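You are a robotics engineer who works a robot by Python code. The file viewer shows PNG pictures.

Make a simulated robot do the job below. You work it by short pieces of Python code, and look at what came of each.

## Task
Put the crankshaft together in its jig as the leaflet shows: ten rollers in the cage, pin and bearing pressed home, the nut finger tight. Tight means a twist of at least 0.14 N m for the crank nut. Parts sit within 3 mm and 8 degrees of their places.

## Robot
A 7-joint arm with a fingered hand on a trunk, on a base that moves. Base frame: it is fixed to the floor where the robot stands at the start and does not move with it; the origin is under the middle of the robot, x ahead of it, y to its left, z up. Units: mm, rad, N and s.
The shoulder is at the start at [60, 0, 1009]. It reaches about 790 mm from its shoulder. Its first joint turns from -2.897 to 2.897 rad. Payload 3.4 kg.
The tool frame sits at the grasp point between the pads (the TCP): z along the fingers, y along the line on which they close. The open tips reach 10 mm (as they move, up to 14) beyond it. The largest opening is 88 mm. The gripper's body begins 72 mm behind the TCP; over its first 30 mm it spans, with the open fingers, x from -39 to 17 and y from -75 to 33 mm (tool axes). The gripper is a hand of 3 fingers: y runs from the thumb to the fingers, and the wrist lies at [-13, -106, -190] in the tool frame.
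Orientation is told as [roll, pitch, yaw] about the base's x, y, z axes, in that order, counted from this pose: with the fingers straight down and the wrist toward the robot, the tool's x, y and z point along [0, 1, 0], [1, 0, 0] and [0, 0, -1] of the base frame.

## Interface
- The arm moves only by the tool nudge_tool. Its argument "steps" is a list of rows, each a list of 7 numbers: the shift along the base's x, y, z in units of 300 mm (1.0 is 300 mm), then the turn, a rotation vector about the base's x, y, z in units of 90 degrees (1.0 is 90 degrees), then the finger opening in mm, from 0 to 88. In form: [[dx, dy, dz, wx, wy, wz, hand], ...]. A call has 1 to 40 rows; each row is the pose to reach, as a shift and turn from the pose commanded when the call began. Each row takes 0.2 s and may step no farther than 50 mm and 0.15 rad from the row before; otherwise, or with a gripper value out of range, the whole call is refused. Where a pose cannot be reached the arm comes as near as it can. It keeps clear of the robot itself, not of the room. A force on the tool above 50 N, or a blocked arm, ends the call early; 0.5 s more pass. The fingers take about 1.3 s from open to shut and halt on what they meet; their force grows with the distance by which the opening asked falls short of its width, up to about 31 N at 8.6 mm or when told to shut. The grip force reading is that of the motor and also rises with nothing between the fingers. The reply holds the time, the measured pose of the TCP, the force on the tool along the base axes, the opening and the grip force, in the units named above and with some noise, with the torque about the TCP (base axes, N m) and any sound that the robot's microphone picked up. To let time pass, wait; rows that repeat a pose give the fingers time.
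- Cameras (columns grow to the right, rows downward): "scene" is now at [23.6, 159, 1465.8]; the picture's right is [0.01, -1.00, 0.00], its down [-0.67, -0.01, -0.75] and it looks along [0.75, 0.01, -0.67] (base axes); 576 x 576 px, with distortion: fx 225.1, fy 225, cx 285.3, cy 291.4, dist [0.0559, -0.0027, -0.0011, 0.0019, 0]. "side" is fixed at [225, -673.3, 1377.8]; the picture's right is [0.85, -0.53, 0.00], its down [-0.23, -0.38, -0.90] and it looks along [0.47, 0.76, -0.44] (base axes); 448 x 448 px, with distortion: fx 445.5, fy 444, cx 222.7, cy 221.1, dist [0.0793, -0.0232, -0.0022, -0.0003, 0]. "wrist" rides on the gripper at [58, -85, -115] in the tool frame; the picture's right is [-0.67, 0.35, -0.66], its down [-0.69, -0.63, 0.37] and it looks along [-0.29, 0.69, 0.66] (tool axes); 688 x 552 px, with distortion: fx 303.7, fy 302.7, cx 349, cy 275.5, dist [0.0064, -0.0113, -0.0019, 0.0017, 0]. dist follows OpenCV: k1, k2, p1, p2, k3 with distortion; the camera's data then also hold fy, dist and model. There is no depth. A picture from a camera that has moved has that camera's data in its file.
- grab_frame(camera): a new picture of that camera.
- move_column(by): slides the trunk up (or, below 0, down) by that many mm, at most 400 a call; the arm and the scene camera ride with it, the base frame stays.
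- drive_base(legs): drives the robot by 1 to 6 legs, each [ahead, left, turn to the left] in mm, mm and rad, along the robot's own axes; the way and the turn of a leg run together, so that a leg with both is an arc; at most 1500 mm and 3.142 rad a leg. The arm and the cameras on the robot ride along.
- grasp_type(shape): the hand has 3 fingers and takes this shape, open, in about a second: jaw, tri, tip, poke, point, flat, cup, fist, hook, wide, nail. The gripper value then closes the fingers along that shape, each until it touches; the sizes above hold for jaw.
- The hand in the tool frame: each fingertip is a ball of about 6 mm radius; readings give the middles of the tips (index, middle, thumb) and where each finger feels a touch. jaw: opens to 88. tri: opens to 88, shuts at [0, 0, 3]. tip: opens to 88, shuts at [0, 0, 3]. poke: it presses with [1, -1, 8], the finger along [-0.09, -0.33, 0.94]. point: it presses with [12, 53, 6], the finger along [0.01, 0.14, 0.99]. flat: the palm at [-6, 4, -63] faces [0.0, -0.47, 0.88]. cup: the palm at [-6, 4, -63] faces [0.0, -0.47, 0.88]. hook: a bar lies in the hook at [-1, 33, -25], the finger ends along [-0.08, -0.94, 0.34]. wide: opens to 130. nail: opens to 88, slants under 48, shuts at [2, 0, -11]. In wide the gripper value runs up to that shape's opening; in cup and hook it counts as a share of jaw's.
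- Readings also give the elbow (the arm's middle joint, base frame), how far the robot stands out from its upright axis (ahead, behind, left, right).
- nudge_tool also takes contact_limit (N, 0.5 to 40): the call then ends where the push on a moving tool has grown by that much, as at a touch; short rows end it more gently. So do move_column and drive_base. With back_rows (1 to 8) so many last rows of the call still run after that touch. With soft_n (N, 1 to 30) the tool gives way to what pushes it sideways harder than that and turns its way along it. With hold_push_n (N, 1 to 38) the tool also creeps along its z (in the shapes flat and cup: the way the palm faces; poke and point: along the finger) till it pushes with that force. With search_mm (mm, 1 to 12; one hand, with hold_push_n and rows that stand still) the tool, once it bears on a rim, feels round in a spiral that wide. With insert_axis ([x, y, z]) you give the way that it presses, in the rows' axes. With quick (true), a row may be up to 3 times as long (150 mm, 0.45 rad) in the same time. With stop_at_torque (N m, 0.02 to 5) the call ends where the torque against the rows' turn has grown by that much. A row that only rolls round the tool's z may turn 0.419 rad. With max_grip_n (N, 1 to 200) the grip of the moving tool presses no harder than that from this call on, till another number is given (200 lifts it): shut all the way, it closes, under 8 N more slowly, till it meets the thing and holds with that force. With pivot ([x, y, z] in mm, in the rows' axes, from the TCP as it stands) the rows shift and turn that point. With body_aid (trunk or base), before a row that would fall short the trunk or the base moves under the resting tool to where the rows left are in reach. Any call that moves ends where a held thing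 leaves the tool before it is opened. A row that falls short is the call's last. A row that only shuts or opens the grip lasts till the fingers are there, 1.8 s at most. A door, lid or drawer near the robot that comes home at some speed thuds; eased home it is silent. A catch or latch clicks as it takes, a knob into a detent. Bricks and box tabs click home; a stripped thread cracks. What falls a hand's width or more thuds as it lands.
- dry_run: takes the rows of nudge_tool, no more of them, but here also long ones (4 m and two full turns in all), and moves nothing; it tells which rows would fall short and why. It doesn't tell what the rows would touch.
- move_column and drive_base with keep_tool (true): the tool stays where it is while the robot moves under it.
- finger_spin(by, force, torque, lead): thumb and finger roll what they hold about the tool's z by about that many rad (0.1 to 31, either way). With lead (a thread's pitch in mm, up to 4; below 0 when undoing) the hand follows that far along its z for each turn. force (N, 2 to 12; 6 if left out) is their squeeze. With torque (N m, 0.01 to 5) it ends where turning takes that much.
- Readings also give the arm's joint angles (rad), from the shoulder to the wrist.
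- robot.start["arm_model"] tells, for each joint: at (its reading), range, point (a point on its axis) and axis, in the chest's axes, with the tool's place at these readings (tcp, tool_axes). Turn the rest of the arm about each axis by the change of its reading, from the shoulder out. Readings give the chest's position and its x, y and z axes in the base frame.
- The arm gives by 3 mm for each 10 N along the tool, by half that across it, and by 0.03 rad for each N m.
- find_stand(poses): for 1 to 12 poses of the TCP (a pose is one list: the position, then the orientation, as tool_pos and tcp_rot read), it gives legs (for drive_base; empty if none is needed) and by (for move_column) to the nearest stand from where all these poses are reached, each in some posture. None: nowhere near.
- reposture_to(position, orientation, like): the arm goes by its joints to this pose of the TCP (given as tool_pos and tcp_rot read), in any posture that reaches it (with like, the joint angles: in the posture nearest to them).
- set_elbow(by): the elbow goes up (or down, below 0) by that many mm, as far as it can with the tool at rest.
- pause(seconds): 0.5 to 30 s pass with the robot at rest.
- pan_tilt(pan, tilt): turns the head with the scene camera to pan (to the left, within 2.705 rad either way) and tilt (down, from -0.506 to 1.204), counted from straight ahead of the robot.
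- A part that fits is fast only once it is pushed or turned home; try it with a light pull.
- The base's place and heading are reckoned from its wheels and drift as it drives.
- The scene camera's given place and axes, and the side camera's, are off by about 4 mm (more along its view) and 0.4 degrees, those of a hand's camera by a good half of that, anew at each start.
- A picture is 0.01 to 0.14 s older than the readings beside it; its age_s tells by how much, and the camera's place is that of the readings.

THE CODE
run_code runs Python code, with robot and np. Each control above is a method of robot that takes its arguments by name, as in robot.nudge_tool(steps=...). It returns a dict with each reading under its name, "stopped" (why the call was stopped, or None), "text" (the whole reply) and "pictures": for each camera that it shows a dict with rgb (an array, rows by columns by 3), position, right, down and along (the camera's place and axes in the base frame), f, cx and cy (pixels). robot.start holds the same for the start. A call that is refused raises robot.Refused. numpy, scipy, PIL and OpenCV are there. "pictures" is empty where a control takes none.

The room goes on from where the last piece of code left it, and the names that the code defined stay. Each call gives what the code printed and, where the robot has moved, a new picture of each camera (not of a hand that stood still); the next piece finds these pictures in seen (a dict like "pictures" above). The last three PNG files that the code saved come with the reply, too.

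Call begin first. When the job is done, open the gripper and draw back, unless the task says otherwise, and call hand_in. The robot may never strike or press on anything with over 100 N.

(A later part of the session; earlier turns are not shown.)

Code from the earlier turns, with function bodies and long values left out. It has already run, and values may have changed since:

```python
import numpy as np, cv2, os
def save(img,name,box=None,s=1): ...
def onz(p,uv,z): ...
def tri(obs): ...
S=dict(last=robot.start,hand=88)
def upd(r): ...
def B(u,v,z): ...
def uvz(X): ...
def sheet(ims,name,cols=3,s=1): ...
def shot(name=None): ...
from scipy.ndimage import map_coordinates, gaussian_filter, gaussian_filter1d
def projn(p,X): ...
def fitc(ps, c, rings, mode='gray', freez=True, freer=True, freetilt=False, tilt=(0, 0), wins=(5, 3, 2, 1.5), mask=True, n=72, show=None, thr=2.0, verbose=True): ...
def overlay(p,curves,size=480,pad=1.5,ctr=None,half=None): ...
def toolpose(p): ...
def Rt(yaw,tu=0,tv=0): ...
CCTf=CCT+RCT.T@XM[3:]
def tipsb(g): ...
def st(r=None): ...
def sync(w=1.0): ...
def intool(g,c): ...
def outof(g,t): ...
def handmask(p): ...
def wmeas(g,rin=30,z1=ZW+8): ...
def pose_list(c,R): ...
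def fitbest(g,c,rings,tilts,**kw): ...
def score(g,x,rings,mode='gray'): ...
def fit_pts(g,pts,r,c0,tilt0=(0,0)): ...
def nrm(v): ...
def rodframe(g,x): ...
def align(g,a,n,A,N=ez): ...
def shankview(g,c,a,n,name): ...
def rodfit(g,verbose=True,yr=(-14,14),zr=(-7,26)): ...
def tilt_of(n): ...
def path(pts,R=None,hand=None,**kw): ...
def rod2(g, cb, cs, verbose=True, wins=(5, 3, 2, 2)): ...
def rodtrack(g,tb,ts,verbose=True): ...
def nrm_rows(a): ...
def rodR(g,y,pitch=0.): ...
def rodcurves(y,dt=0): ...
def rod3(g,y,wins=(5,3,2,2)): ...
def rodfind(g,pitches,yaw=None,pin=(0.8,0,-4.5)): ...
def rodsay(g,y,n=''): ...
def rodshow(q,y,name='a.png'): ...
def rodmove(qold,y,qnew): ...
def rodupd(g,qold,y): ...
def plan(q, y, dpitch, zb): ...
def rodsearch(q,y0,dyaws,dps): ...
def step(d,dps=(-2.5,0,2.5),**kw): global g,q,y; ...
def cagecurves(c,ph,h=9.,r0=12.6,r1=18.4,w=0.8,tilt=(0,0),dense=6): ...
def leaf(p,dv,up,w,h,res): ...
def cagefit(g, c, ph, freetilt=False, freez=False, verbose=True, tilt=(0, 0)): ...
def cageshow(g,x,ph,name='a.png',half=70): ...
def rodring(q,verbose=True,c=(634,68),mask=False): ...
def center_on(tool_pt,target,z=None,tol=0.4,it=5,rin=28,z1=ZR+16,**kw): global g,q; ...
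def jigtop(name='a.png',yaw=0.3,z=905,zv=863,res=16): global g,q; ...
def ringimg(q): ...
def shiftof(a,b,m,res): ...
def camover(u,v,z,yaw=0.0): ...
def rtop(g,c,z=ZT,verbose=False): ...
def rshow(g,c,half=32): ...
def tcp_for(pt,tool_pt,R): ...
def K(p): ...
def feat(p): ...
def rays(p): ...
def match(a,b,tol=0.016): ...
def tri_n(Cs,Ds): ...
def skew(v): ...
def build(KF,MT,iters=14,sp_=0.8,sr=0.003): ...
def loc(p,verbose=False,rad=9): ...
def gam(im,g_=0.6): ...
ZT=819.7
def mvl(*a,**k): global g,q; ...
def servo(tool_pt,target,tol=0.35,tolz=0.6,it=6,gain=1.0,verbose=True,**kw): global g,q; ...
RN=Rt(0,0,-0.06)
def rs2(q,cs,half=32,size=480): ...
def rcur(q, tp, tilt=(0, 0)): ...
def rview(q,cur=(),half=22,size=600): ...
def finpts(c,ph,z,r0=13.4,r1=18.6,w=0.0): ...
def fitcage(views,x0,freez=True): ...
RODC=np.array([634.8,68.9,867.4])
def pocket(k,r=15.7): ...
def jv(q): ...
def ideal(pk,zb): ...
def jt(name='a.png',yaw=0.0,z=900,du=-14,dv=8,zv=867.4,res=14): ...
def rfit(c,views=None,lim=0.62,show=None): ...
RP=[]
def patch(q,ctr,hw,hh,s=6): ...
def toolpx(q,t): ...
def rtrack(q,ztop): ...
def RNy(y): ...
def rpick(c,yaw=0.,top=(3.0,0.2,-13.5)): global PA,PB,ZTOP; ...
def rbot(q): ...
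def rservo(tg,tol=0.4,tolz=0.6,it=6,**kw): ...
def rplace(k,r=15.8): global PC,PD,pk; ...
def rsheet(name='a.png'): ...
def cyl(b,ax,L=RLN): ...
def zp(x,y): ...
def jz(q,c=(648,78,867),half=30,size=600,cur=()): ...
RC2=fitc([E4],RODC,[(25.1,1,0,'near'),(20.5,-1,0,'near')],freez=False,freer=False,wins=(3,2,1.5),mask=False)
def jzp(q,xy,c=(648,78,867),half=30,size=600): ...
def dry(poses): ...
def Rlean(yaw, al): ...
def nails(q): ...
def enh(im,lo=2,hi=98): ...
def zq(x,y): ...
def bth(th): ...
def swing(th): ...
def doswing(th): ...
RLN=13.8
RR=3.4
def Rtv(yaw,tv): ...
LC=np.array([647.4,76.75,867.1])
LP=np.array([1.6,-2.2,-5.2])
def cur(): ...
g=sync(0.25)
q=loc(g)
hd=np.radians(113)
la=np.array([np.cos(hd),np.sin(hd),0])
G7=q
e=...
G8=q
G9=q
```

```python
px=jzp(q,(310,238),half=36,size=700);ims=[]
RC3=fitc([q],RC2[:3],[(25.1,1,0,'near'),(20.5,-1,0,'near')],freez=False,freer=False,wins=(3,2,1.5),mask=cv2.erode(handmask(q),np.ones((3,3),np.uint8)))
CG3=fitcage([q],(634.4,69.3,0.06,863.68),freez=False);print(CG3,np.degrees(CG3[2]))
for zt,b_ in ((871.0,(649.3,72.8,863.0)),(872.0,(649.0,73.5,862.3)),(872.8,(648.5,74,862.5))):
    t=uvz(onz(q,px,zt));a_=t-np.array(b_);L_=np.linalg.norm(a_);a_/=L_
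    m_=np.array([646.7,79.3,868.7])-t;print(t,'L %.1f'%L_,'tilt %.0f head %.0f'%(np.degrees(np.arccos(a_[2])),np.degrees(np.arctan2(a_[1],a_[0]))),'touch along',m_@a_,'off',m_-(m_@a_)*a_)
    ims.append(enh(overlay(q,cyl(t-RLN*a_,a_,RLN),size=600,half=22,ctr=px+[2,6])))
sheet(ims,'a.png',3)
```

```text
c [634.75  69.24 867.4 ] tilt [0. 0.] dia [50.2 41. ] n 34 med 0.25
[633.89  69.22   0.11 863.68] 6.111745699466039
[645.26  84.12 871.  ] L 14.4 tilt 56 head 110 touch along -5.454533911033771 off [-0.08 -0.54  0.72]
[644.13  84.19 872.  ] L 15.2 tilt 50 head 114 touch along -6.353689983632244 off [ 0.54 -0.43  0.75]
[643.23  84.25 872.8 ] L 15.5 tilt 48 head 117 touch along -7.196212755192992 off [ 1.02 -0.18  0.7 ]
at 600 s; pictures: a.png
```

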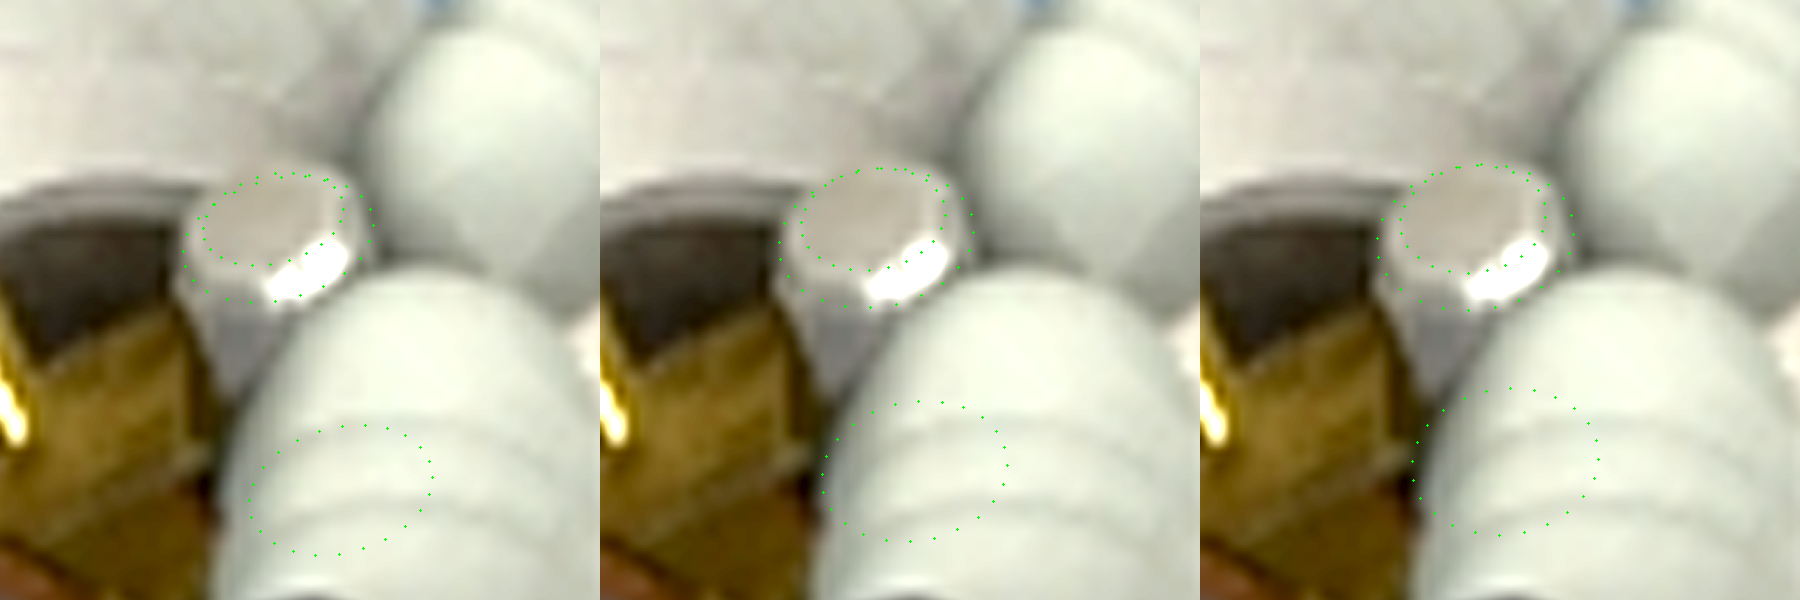

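```python
def tv_(q): return enh(overlay(q,[np.zeros((1,3))],size=600,half=26,ctr=np.array([335.,324.])))
i0=tv_(q);p0_=uvz(toolpose(q)[0])
mvl(d=(0,-0.3,1.3),step=0.4,hold=3);st();print(uvz(toolpose(q)[0])-p0_);H1=q
sheet([i0,tv_(q)],'a.png',2)
```

```text
t 602.2 gap 0.6 grip 2.4 tips [[2.1, 4.1, -11.3], [-7.2, -3.1, -43.4], [2.2, -6.2, -12.9]] touch None F [0.06, -0.97, 1.4] T [-0.01, 0.04, 0.02] stop None
[ 0.2  -0.75  0.34]
at 602 s; pictures: scene, wrist, side, a.png
```

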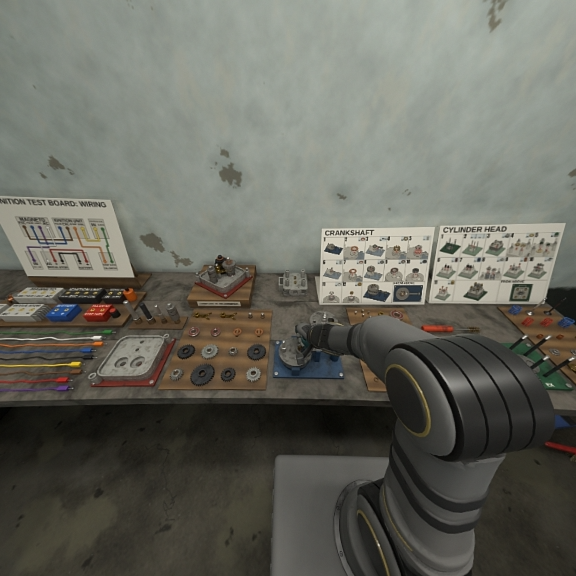

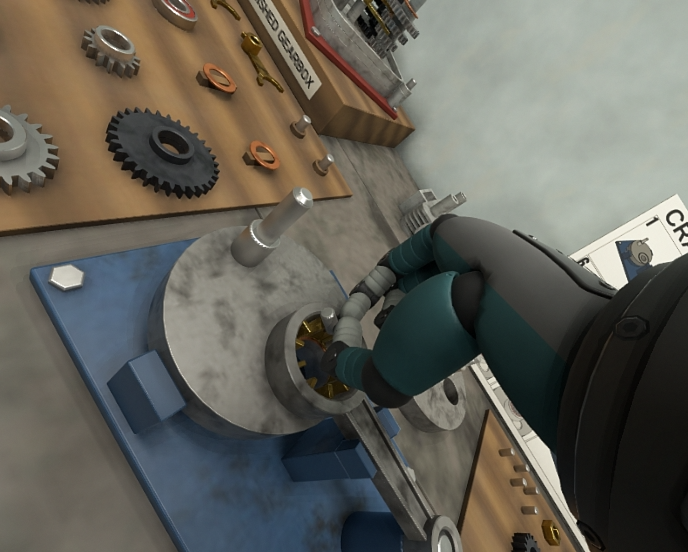

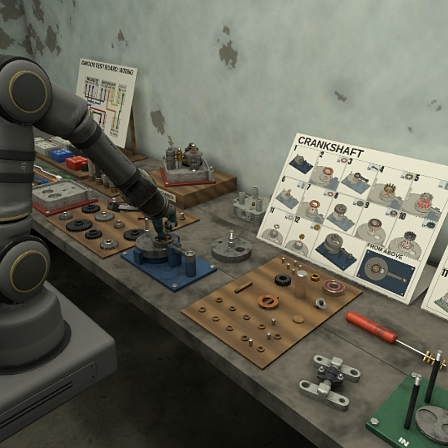

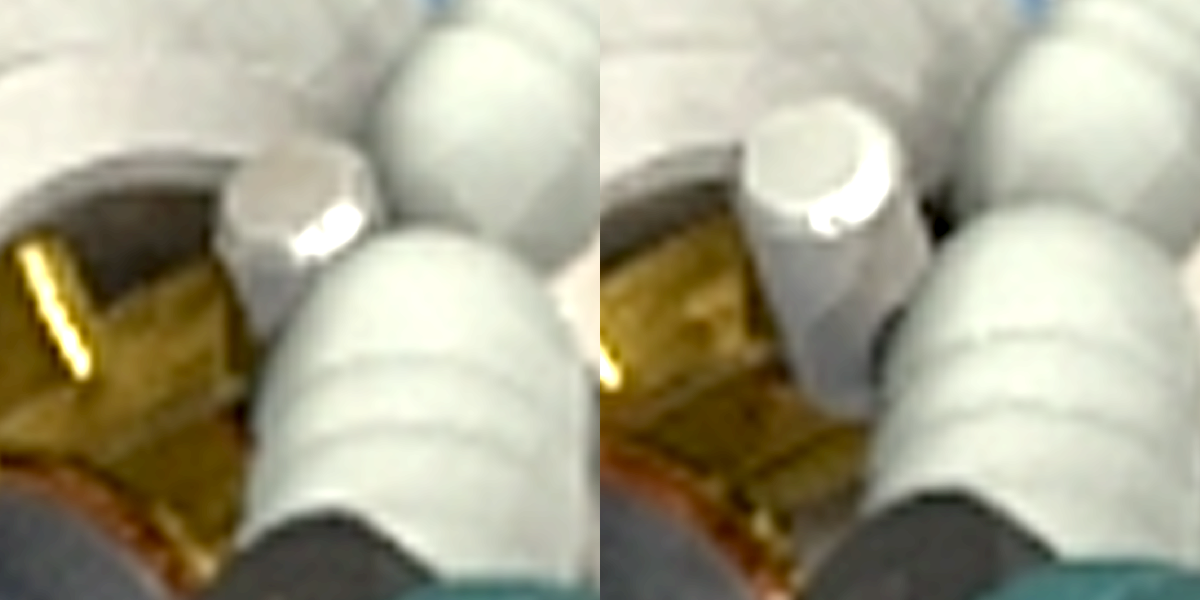

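```python
back=np.array([0.35,-0.75,1.0])
mvl(d=back*1.5,step=0.5);st();H2=q
mvl(d=back*3,step=1);H3=q
mvl(d=(0,-3,22),R=RN,step=8);H4=q
jt('b.png');H5=q
CG2=fitcage([q],(634.4,69.3,0.25,863.68),freez=False);print(CG2,np.degrees(CG2[2]))
RC2=fitc([q],RODC,[(25.1,1,0,'near'),(20.5,-1,0,'near')],freez=False,freer=False,wins=(3,2,1.5),mask=False)
sheet([jz(t_,c=(646,80,867)) for t_ in (H3,H4,H5)],'a.png',3)
```

```text
at [650.73  75.38 862.95] cmd [650.43  74.82 862.41] t 604.9 gap 0.1 grip 3.1 tips [[3.0, 3.5, -11.0], [-7.4, -3.0, -45.2], [2.5, -6.7, -11.5]] touch None F [-0.3, -0.4, 0.8] T [-0.01, 0.04, -0.02] stop stopped in row 1: the held thing left the tool; the commanded pose is now the measured one
t 604.9 gap 0.1 grip 3.1 tips [[3.0, 3.5, -11.0], [-7.4, -3.0, -45.2], [2.5, -6.7, -11.5]] touch None F [-0.3, -0.4, 0.8] T [-0.01, 0.04, -0.02] stop stopped in row 1: the held thing left the tool; the commanded pose is now the measured one
[633.26  69.01   0.25 863.68] 14.18311691588073
c [634.81  68.76 867.4 ] tilt [0. 0.] dia [50.2 41. ] n 38 med 0.53
at 609 s; pictures: scene, wrist, side, b.png, a.png
```

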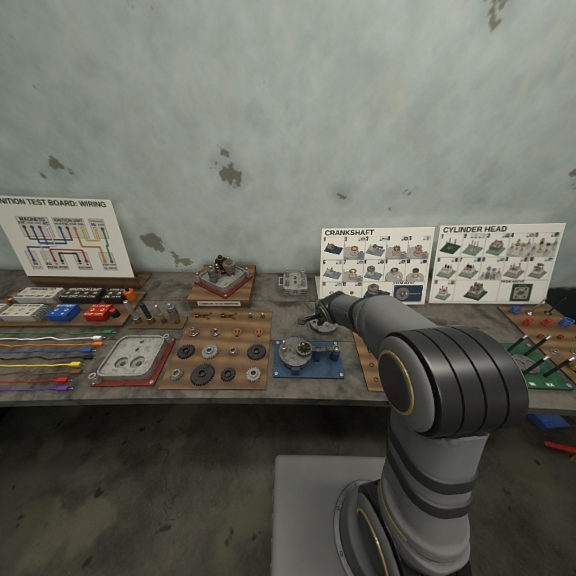

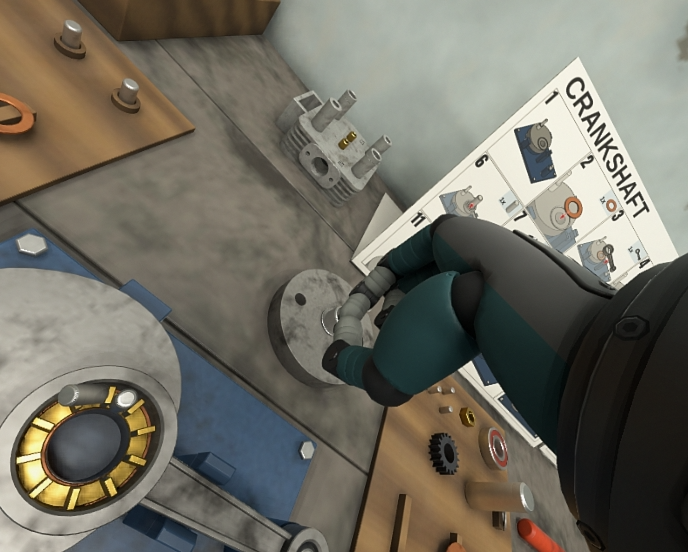

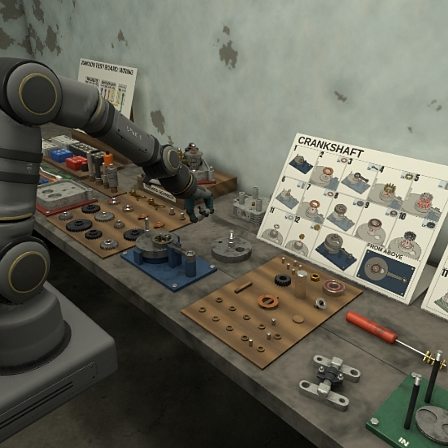

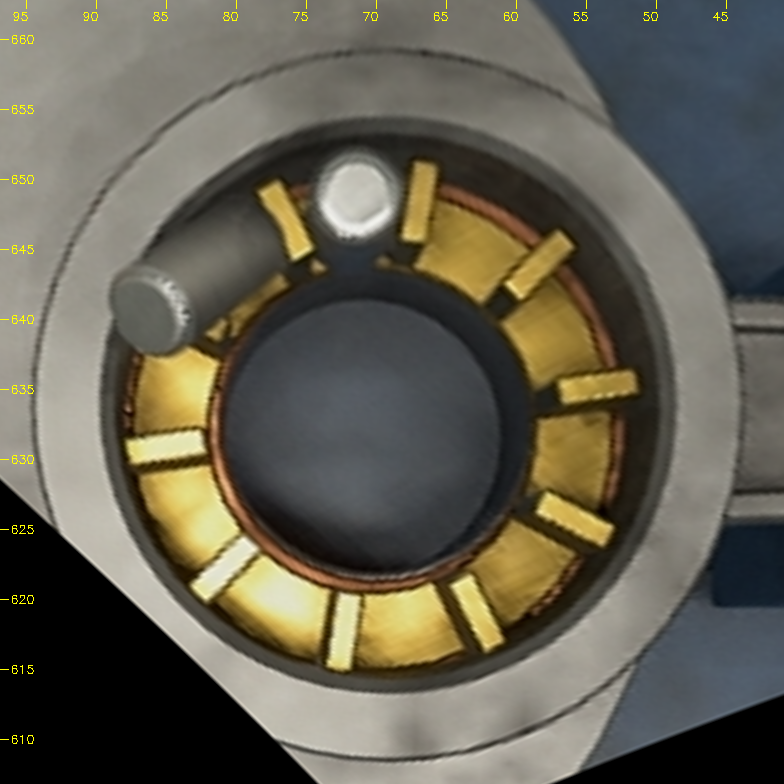

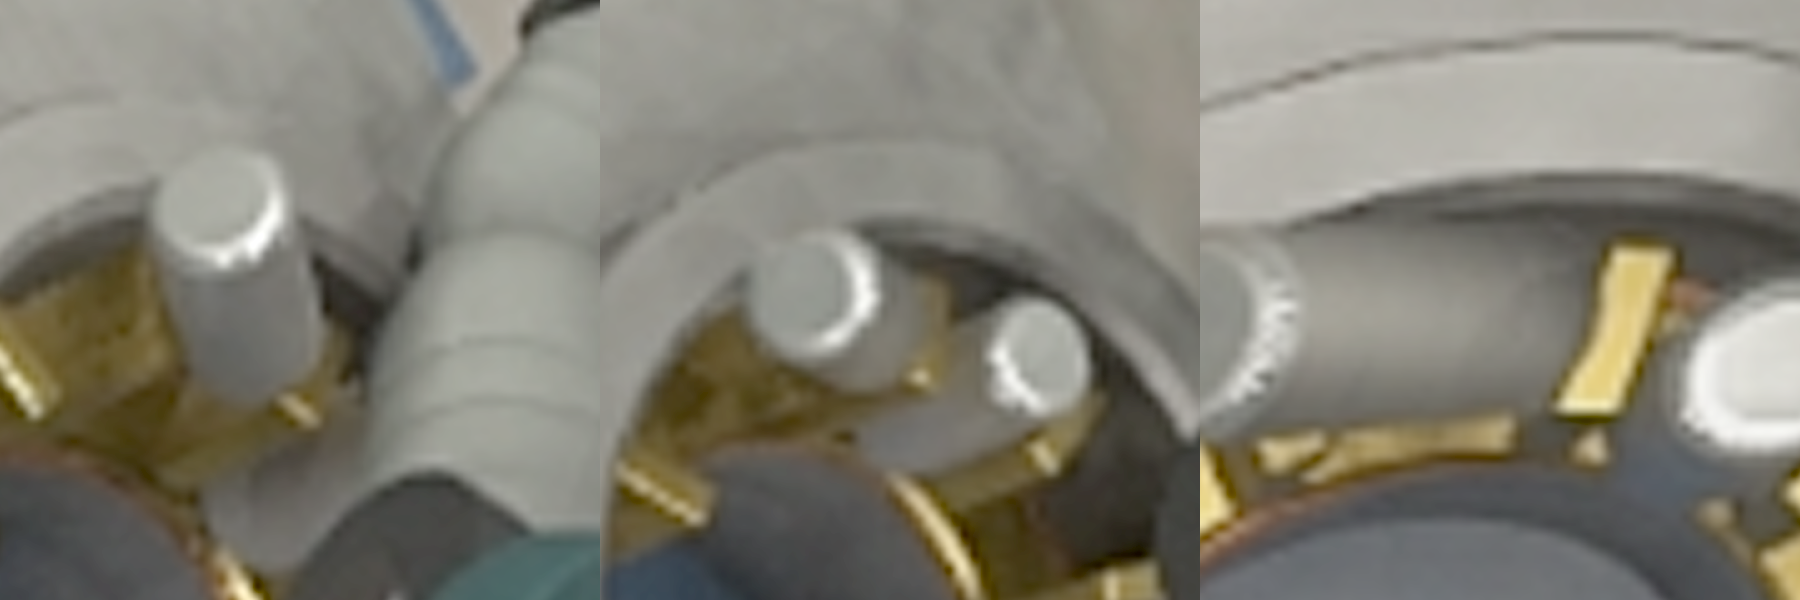

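```python
CG2=fitcage([H5,H4],(633.4,69.2,np.radians(26),863.68),freez=False);print(CG2,np.degrees(CG2[2]))
RC2=fitc([H5,H4],(633.8,69.1,867.4),[(25.1,1,0,'near'),(20.5,-1,0,'near')],freez=False,freer=False,wins=(3,2,1.5),mask=False)
cc_=(646,80,867)
def topxy(q,x,y,u=RODC[0],v=RODC[1],z=867.4,res=14,n=784): return projn(q,B(u-(y-(n-1)/2)/res,v-(x-(n-1)/2)/res,z))
X,res=tri([(H3,jzp(H3,(213,197),c=cc_)),(H4,jzp(H4,(202,290),c=cc_)),(H5,topxy(H5,145,312))]);LT=uvz(X);print(LT,res)
ims=[]
b=np.array([645.6,77.6,862.0]);ax=(LT-b)/np.linalg.norm(LT-b);b=LT-RLN*ax;print(b,'tilt',np.degrees(np.arccos(ax[2])),'head',np.degrees(np.arctan2(ax[1],ax[0])))
sheet([jz(t_,c=(643,81,867),cur=cyl(b,ax,RLN)) for t_ in (H3,H4,H5)],'a.png',3)
```

```text
[633.24  69.24   0.45 863.68] 25.9512458244151
c [633.76  69.21 867.4 ] tilt [0. 0.] dia [50.2 41. ] n 127 med 0.26
[639.89  86.44 871.35] [0.16, 0.09, 0.14]
[645.49  77.77 862.18] tilt 48.378894479972715 head 122.874934504294
at 609 s; pictures: a.png
```

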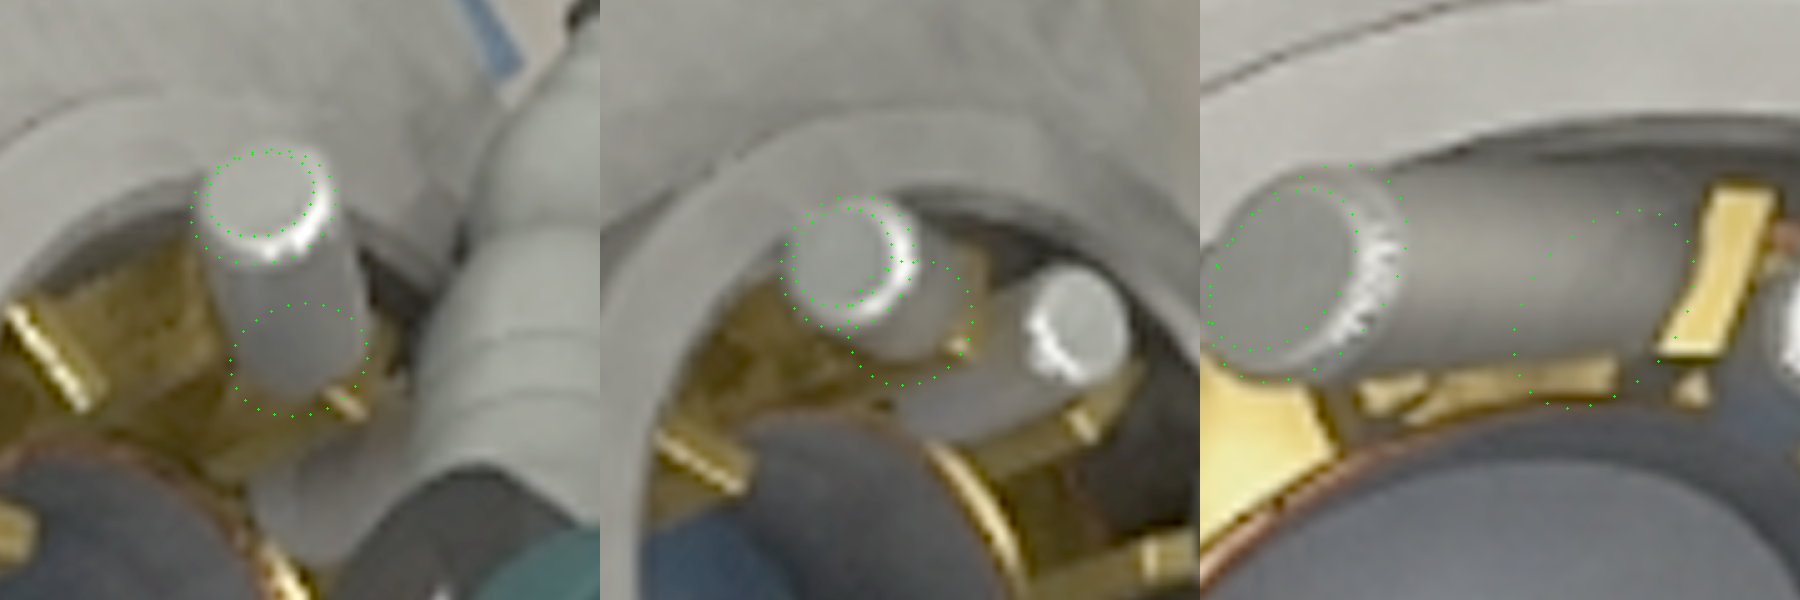

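```python
def approach(c,top,R_,yaw_z=890,hand=12):
    c=np.array([c[0],c[1],ZT]);top=np.array(top,float)
    p_=tcp_for(c,top,R_);z0=uvz(S['cp'])[2]
    mvl((p_[0],p_[1],max(z0,yaw_z)),R_,hand=hand,max_grip_n=20)
    mvl(p_+[0,0,14])
    servo(top,c+[0,0,10],tol=1.0,tolz=3,it=2,verbose=False)
    mvl(d=c-outof(q,top),step=5,contact_limit=2)
    e=servo(top,c,tol=0.45,tolz=0.35,it=10,gain=0.85,verbose=False)
    t=intool(q,c);print('pick err',e,'top in tool',t,'sig %.2f'%q['sig']);return t
def tinfo():
    L=S['last'];tp=np.array(L['fingertips']);print('  t',L['clock'],'gap',L['finger_gap'],'grip',L['grip_force'],'tips',tp[0],tp[2],'touch',L.get('touch'),'F',L.get('mean force',L['ft_force']),L['stopped'] or '')
def rv2(q,cur=(),size=450): return gam(overlay(q,list(cur) or [np.zeros((1,3))],size=size,half=24,ctr=np.array([335.,326.])),0.7)
R0_=Rt(0,0,-0.02)
t=approach(RP[2],(1.5,-0.6,-8.2),R0_);I0=q
mvl(hand=0,max_grip_n=2.5,hold=4);tinfo();I1=q
mvl(d=(0,0,3),step=1);tinfo();I2=q
for i in range(2):
    r=upd(robot.pause(seconds=4));g=shot();q=loc(g);tinfo()
I3=q
c=RP[2]
sheet([rv2(I0,ideal(c[:2],ZT-RLN)),rv2(I1,ideal(c[:2],ZT-RLN)),rv2(I2),rv2(I3)],'a.png',4)
```

```text
pick err [ 0.04 -0.4   0.28] top in tool [ 1.1  -0.55 -8.48] sig 0.08
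  t 617.6 gap 2.3 grip 2.5 tips [  3.2   6.  -10.5] [  2.1  -8.9 -10.7] touch [[-0.3, 1.6, -6.0], None, [1.6, -4.9, -6.7]] F [0.26, -0.09, 0.8] 
  t 618.7 gap 2.0 grip 2.7 tips [  3.2   6.  -10.5] [  2.1  -8.9 -10.7] touch [[0.6, 1.7, -6.3], None, [-0.7, -5.3, -6.5]] F [0.12, 0.2, 0.14] 
  t 622.7 gap 0.4 grip 2.5 tips [ 3.2  5.8 -9.8] [  2.1  -8.9 -10.7] touch [[1.3, 1.3, -5.8], None, [0.6, -4.3, -4.8]] F [-0.03, -0.21, -0.13] 
  t 626.7 gap 1.0 grip 2.6 tips [ 3.1  6.9 -9.6] [  2.1  -8.9 -10.7] touch [[1.0, 2.4, -5.5], None, [1.5, -5.0, -5.3]] F [0.04, -0.1, -0.03]
at 627 s; pictures: scene, wrist, side, a.png
```

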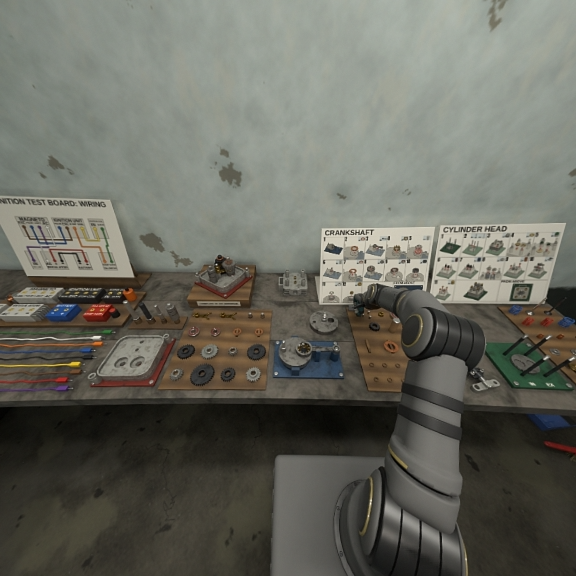

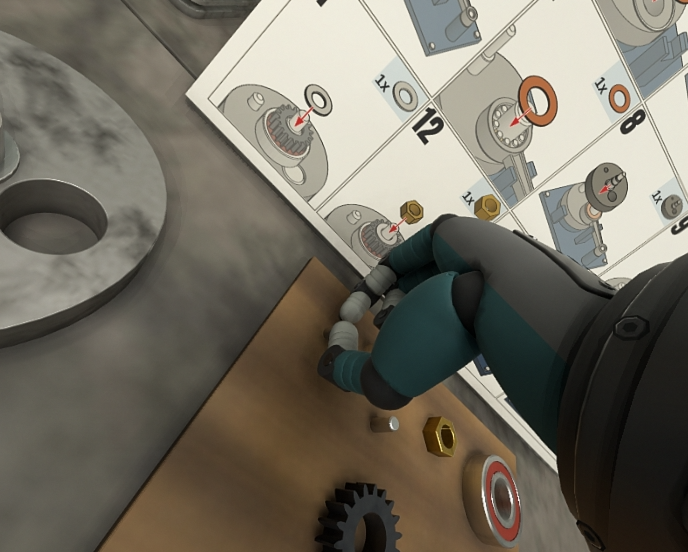

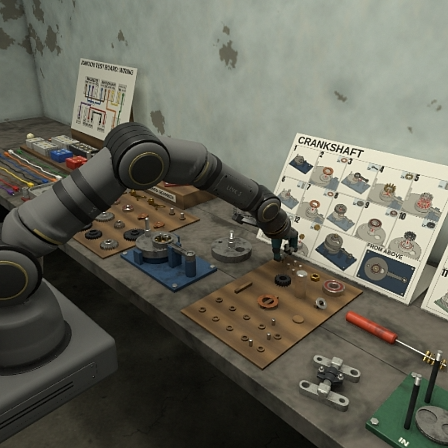

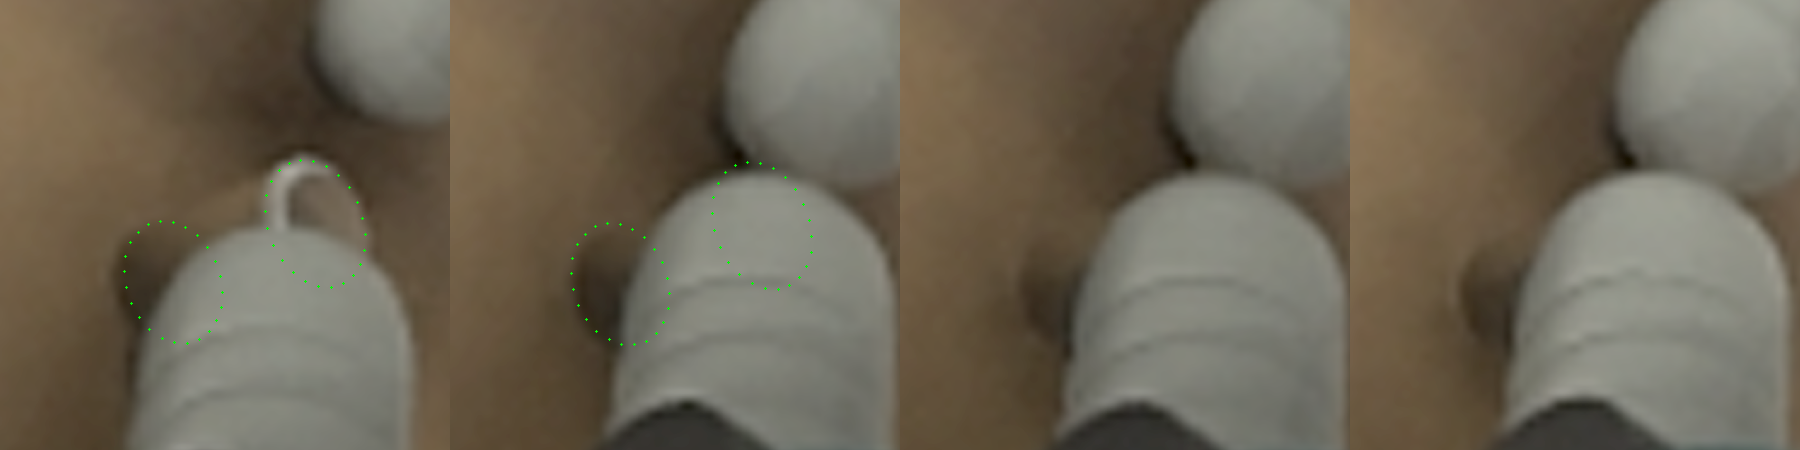

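```python
Is=[I2,I3]
mvl(d=(0,0,1),step=1);tinfo()
for i in range(3):
    r=upd(robot.pause(seconds=5));g=shot();q=loc(g);tinfo();Is.append(q)
print(outof(q,(0,0,0)))
sheet([enh(overlay(t_,[np.zeros((1,3))],size=380,half=14,ctr=np.array([328.,330.]))) for t_ in Is],'a.png',5)
```

```text
t 627.4 gap 1.0 grip 2.7 tips [ 3.1  6.9 -9.6] [  2.1  -8.9 -10.7] touch [[1.2, 2.5, -4.4], None, [1.1, -4.4, -4.8]] F [0.11, 0.08, -0.28] 
  t 632.4 gap 1.0 grip 2.5 tips [ 3.1  6.9 -9.6] [  2.1  -8.9 -10.7] touch [[0.8, 1.0, -5.1], None, [1.6, -5.1, -5.3]] F [-0.05, -0.11, 0.0] 
  t 637.4 gap 1.0 grip 2.1 tips [ 3.1  6.9 -9.6] [  2.1  -8.9 -10.7] touch [[0.9, 2.2, -5.1], None, [1.5, -5.3, -4.4]] F [0.14, -0.08, -0.06] 
  t 642.4 gap 1.0 grip 2.5 tips [ 3.1  6.9 -9.6] [  2.1  -8.9 -10.7] touch [[1.0, 2.4, -6.0], None, [0.7, -5.0, -5.2]] F [-0.01, 0.02, -0.06] 
[ 832.52 -145.35  814.38]
at 642 s; pictures: scene, wrist, side, a.png
```

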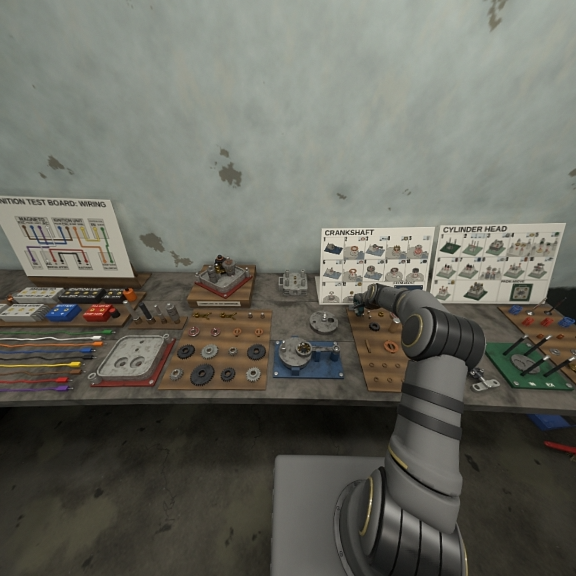

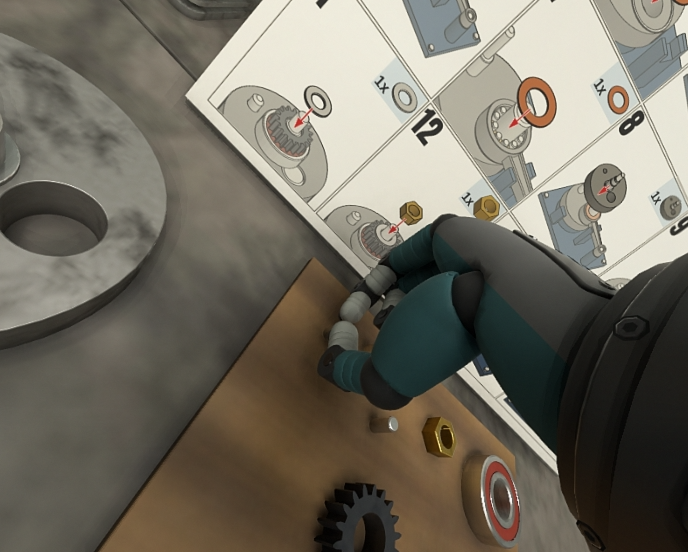

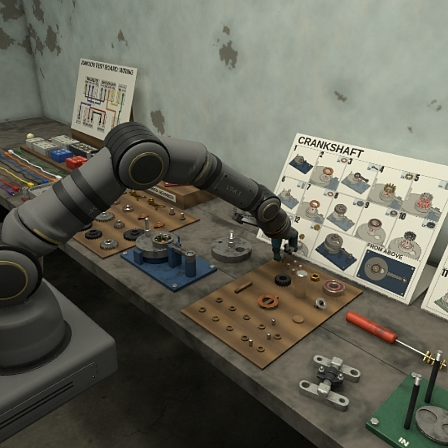

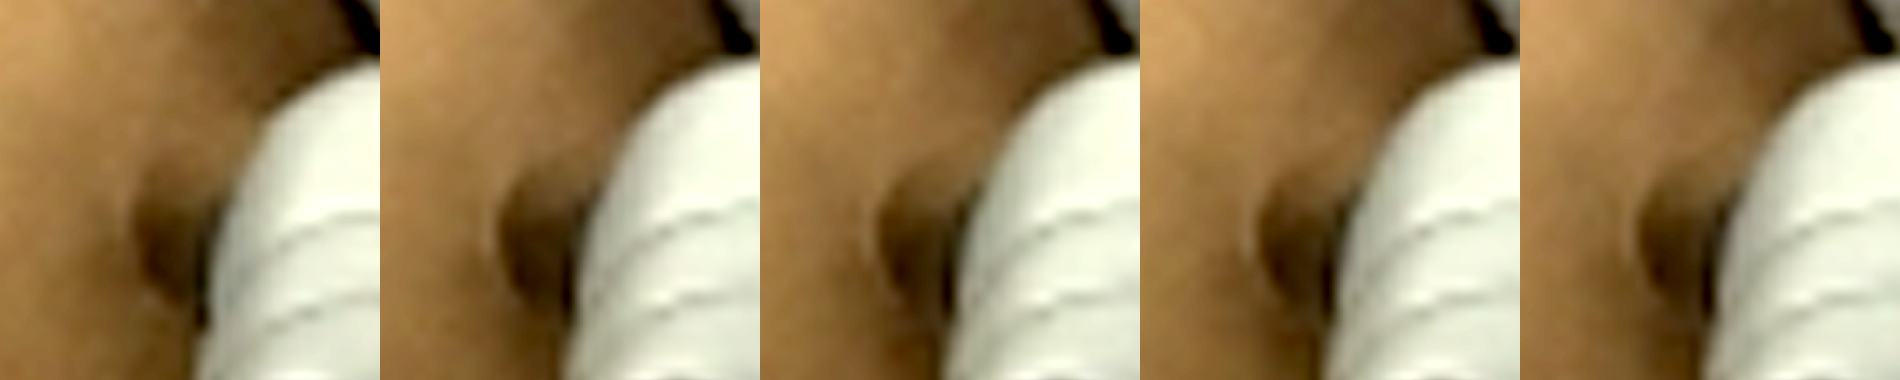

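```python
CG=CG2.copy();RODC=RC2[:3].copy()
def pocket_a(deg,r=15.7):
    k=round((np.radians(deg)-CG[2]-np.pi/10)/(np.pi/5));a=CG[2]+np.pi/10+k*np.pi/5
    d=np.array([np.cos(a),np.sin(a)]);n=np.array([-d[1],d[0]])
    # tangential place from the cage, radial place from the rod's bore
    return RODC[:2]+d*r+n*((CG[:2]-RODC[:2])@n)
pk=pocket_a(-28);print(pk)
BT=np.array([1.1,-1.5,6.3])
mvl(d=(0,0,20),step=8);mvl(d=(0,0,60))
mvl(tcp_for([pk[0],pk[1],889],BT,R0_),R0_,step=30);tinfo()
mvl(d=np.r_[pk,873]-outof(q,BT),step=8)
servo(BT,np.r_[pk,869.5],tol=0.4,tolz=0.8,gain=0.85);tinfo();J0=q
def bcur(q,bt):
    b=outof(q,bt);return ideal(b[:2],b[2])
def rv3(q,cur=(),size=600): return enh(overlay(q,list(cur) or [np.zeros((1,3))],size=size,half=18,ctr=np.array([330.,330.])))
sheet([rv3(q),rv3(q,bcur(q,BT))],'a.png',2)
```

```text
[647.51  61.64]
  t 647.1 gap 1.4 grip 2.5 tips [ 3.1  6.9 -9.6] [  2.5  -8.8 -11.9] touch [[0.9, 2.1, -5.2], None, [0.7, -5.2, -5.7]] F [-0.49, 0.43, 0.42] 
  err [-0.36  0.48 -3.76] sig 0.06
  err [0.   0.18 0.11] sig 0.06
  t 648.9 gap 1.4 grip 2.6 tips [ 3.1  6.9 -9.6] [  2.5  -8.8 -11.9] touch [[1.0, 2.2, -5.0], None, [0.5, -5.3, -4.6]] F [0.05, 0.09, -0.06]
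at 649 s; pictures: scene, wrist, side, a.png
```

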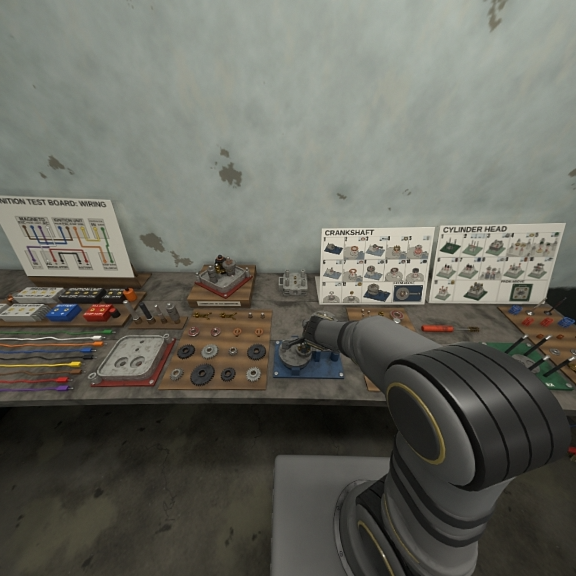

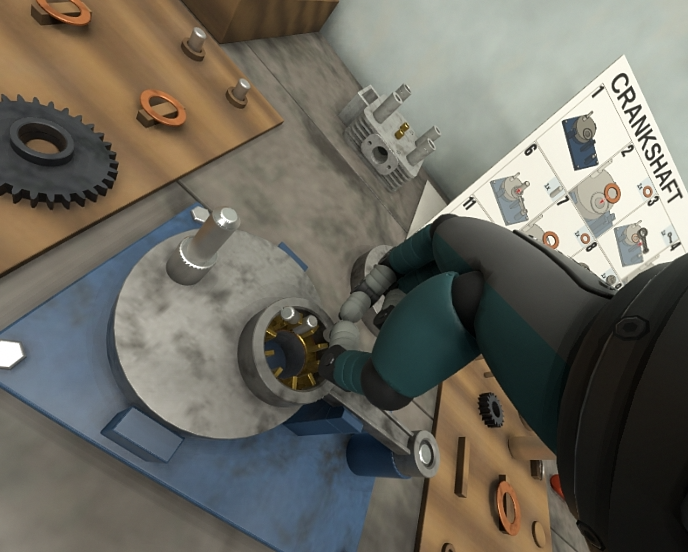

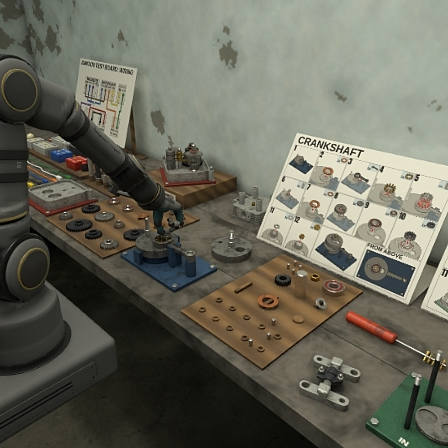

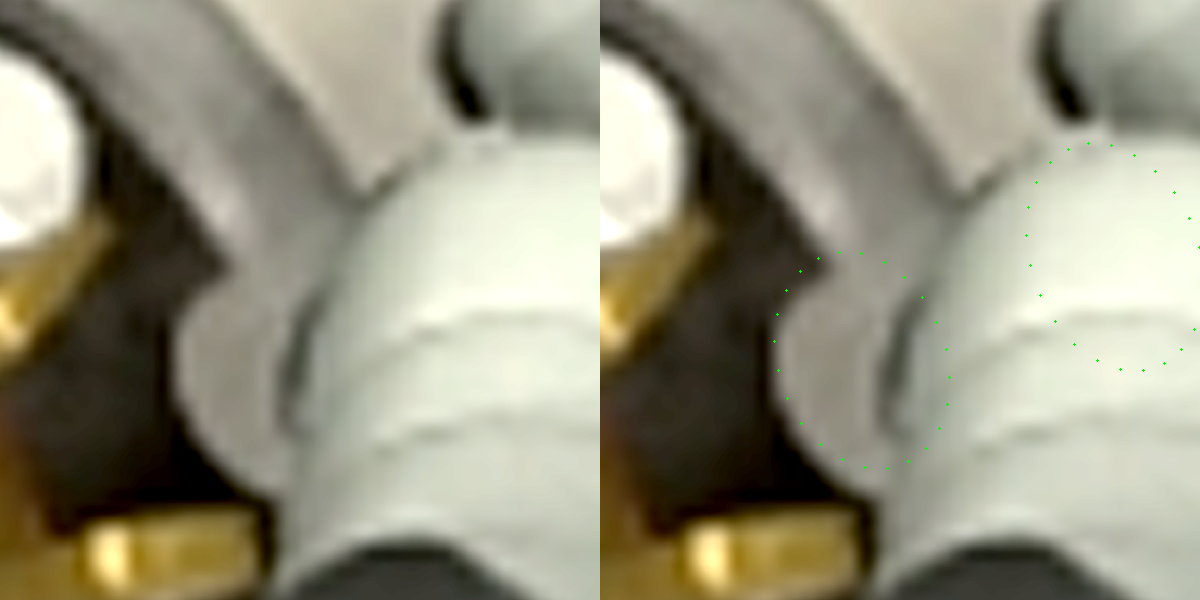

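```python
def footfit(q,bt0,rng=1.6,verbose=True):
    t0,tR=toolpose(q);vz=tR.T@np.array([0,0,-1.]);im=np.log(gaussian_filter(q['rgb'].astype(float),(0.5,0.5,0))+12)
    camd=(CCTf-bt0)[:2];a0=np.arctan2(camd[1],camd[0]);th=a0+np.radians(np.linspace(-62,80,22))
    def pts(x,y):
        c=np.array([x,y,bt0[2]]);P=c+np.c_[RR*np.cos(th),RR*np.sin(th),-0.9*np.ones(len(th))]
        s=a0+np.pi/2;Q=c+np.array([[RR*np.cos(s),RR*np.sin(s),-z] for z in np.linspace(1.5,6,6)])
        return projn(q,t0+P@tR.T),projn(q,t0+Q@tR.T)
    def score(x,y):
        s=0
        for a in pts(x,y):
            t=np.gradient(a,axis=0);n=np.c_[t[:,1],-t[:,0]];n/=np.linalg.norm(n,axis=1)[:,None]
            d=np.stack([map_coordinates(im[...,c],(a+0.6*n).T[::-1],order=1)-map_coordinates(im[...,c],(a-0.6*n).T[::-1],order=1) for c in range(3)],1)
            s+=np.sum(np.sqrt(np.linalg.norm(d,axis=1)+0.02))
        return s
    gr=np.arange(-rng,rng+0.01,0.2);Sx=np.array([[score(bt0[0]+a,bt0[1]+b)-0.15*(a*a+b*b) for b in gr] for a in gr]);i,j=np.unravel_index(Sx.argmax(),Sx.shape)
    x,y=bt0[0]+gr[i],bt0[1]+gr[j];g2=np.arange(-0.2,0.21,0.067);S2=np.array([[score(x+a,y+b) for b in g2] for a in g2]);i,j=np.unravel_index(S2.argmax(),S2.shape)
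    bt=np.array([x+g2[i],y+g2[j],bt0[2]])
    if verbose: print('  foot',bt,'score %.1f med %.1f'%(S2.max(),np.median(Sx)))
    return bt
BT=footfit(q,BT)
servo(BT,np.r_[pk,868.6],tol=0.35,tolz=0.7,gain=0.85,contact_limit=1.5);BT=footfit(q,BT);J1=q
mvl(d=np.r_[pk,864.8]-outof(q,BT),step=1.5,contact_limit=1.0)
servo(BT,np.r_[pk,864.7],tol=0.35,tolz=0.6,gain=0.8,contact_limit=1.2);BT2=footfit(q,BT);tinfo();J2=q
print(outof(q,BT2)-np.r_[pk,0])
sheet([rv3(J1,bcur(J1,BT)),rv3(J2,bcur(J2,BT2)),rv3(J2,ideal(pk,outof(J2,BT2)[2]))],'a.png',3)
```

```text
foot [ 0.77 -2.1   6.3 ] score 26.0 med 13.3
  err [ 0.6   0.51 -0.78] sig 0.06
  err [-0.42  0.26 -0.22] sig 0.06
  err [-0.15 -0.27  0.08] sig 0.06
  foot [ 0.7  -2.17  6.3 ] score 26.8 med 14.7
  err [-0.28  0.46 -1.21] sig 0.06
  err [ 0.11 -0.07  0.25] sig 0.06
  foot [ 1.37 -2.56  6.3 ] score 26.5 med 13.7
  t 652.5 gap 1.3 grip 2.2 tips [ 3.1  6.9 -9.6] [  2.5  -8.8 -11.9] touch [[1.4, 2.3, -4.5], None, [1.0, -5.4, -4.4]] F [-0.48, -0.29, 0.09] 
[ -0.51   0.74 864.44]
at 653 s; pictures: scene, wrist, side, a.png
```

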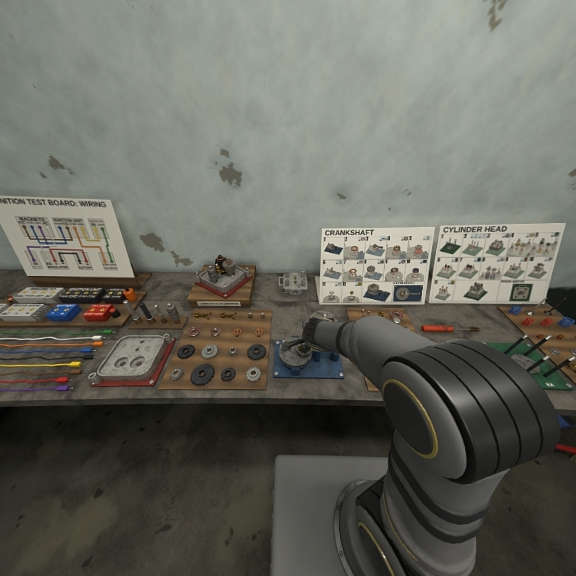

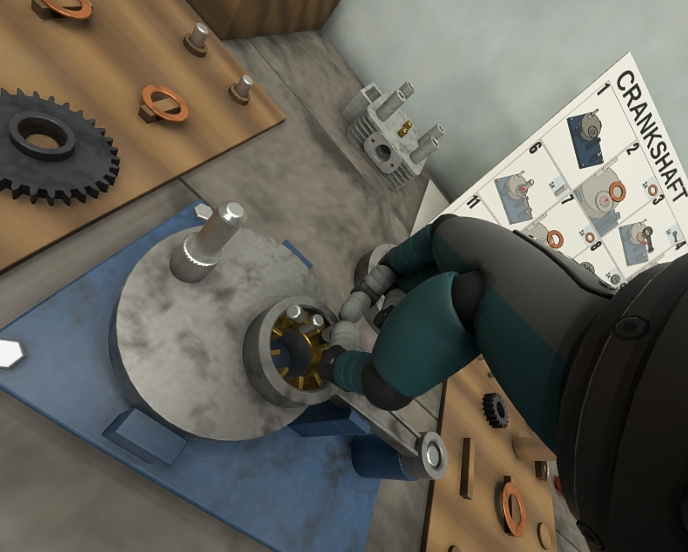

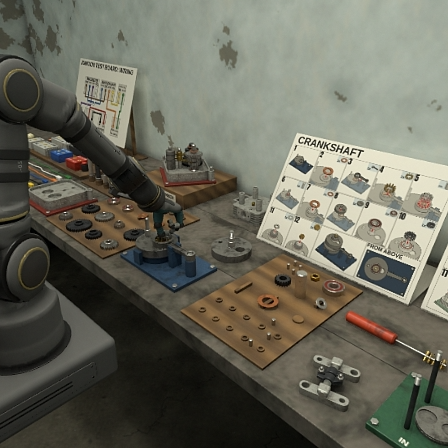

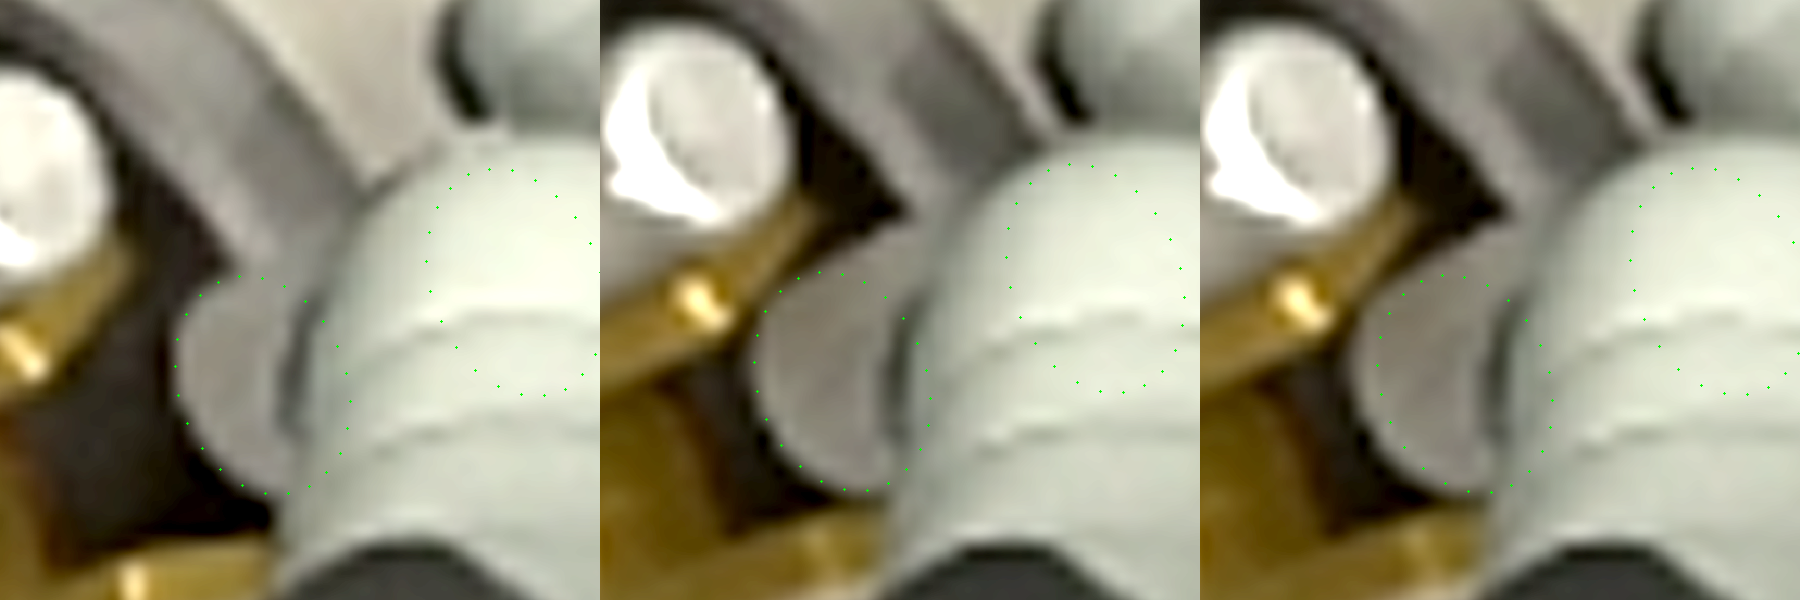

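```python
mvl(d=(-0.3,0.0,-3),step=1,contact_limit=1.0);tinfo();J3_=q;print(outof(q,BT2))
if not S['last']['stopped']:
    zl=868.6-outof(q,(2,0,-4.3))[2]
    mvl(d=(0,0,zl),step=1,contact_limit=1.0);tinfo();print(outof(q,BT2),outof(q,(2,0,-4.3)))
J4_=q
sheet([jv(J3_),jv(J4_)],'a.png',2)
```

```text
at [647.64  60.13 868.87] cmd [648.18  60.51 868.52] t 654.1 gap 0.1 grip 2.5 tips [[3.0, 4.3, -11.0], [-7.9, -2.8, -44.3], [1.9, -7.2, -11.5]] touch None F [-0.73, 0.61, -0.34] T [0.01, 0.02, 0.03] stop stopped in row 6: the held thing left the tool; the commanded pose is now the measured one
  t 654.1 gap 0.1 grip 2.5 tips [  3.    4.3 -11. ] [  1.9  -7.2 -11.5] touch None F [-0.73, 0.61, -0.34] stopped in row 6: the held thing left the tool; the commanded pose is now the measured one
[646.31  62.56 862.03]
at 654 s; pictures: scene, wrist, side, a.png
```

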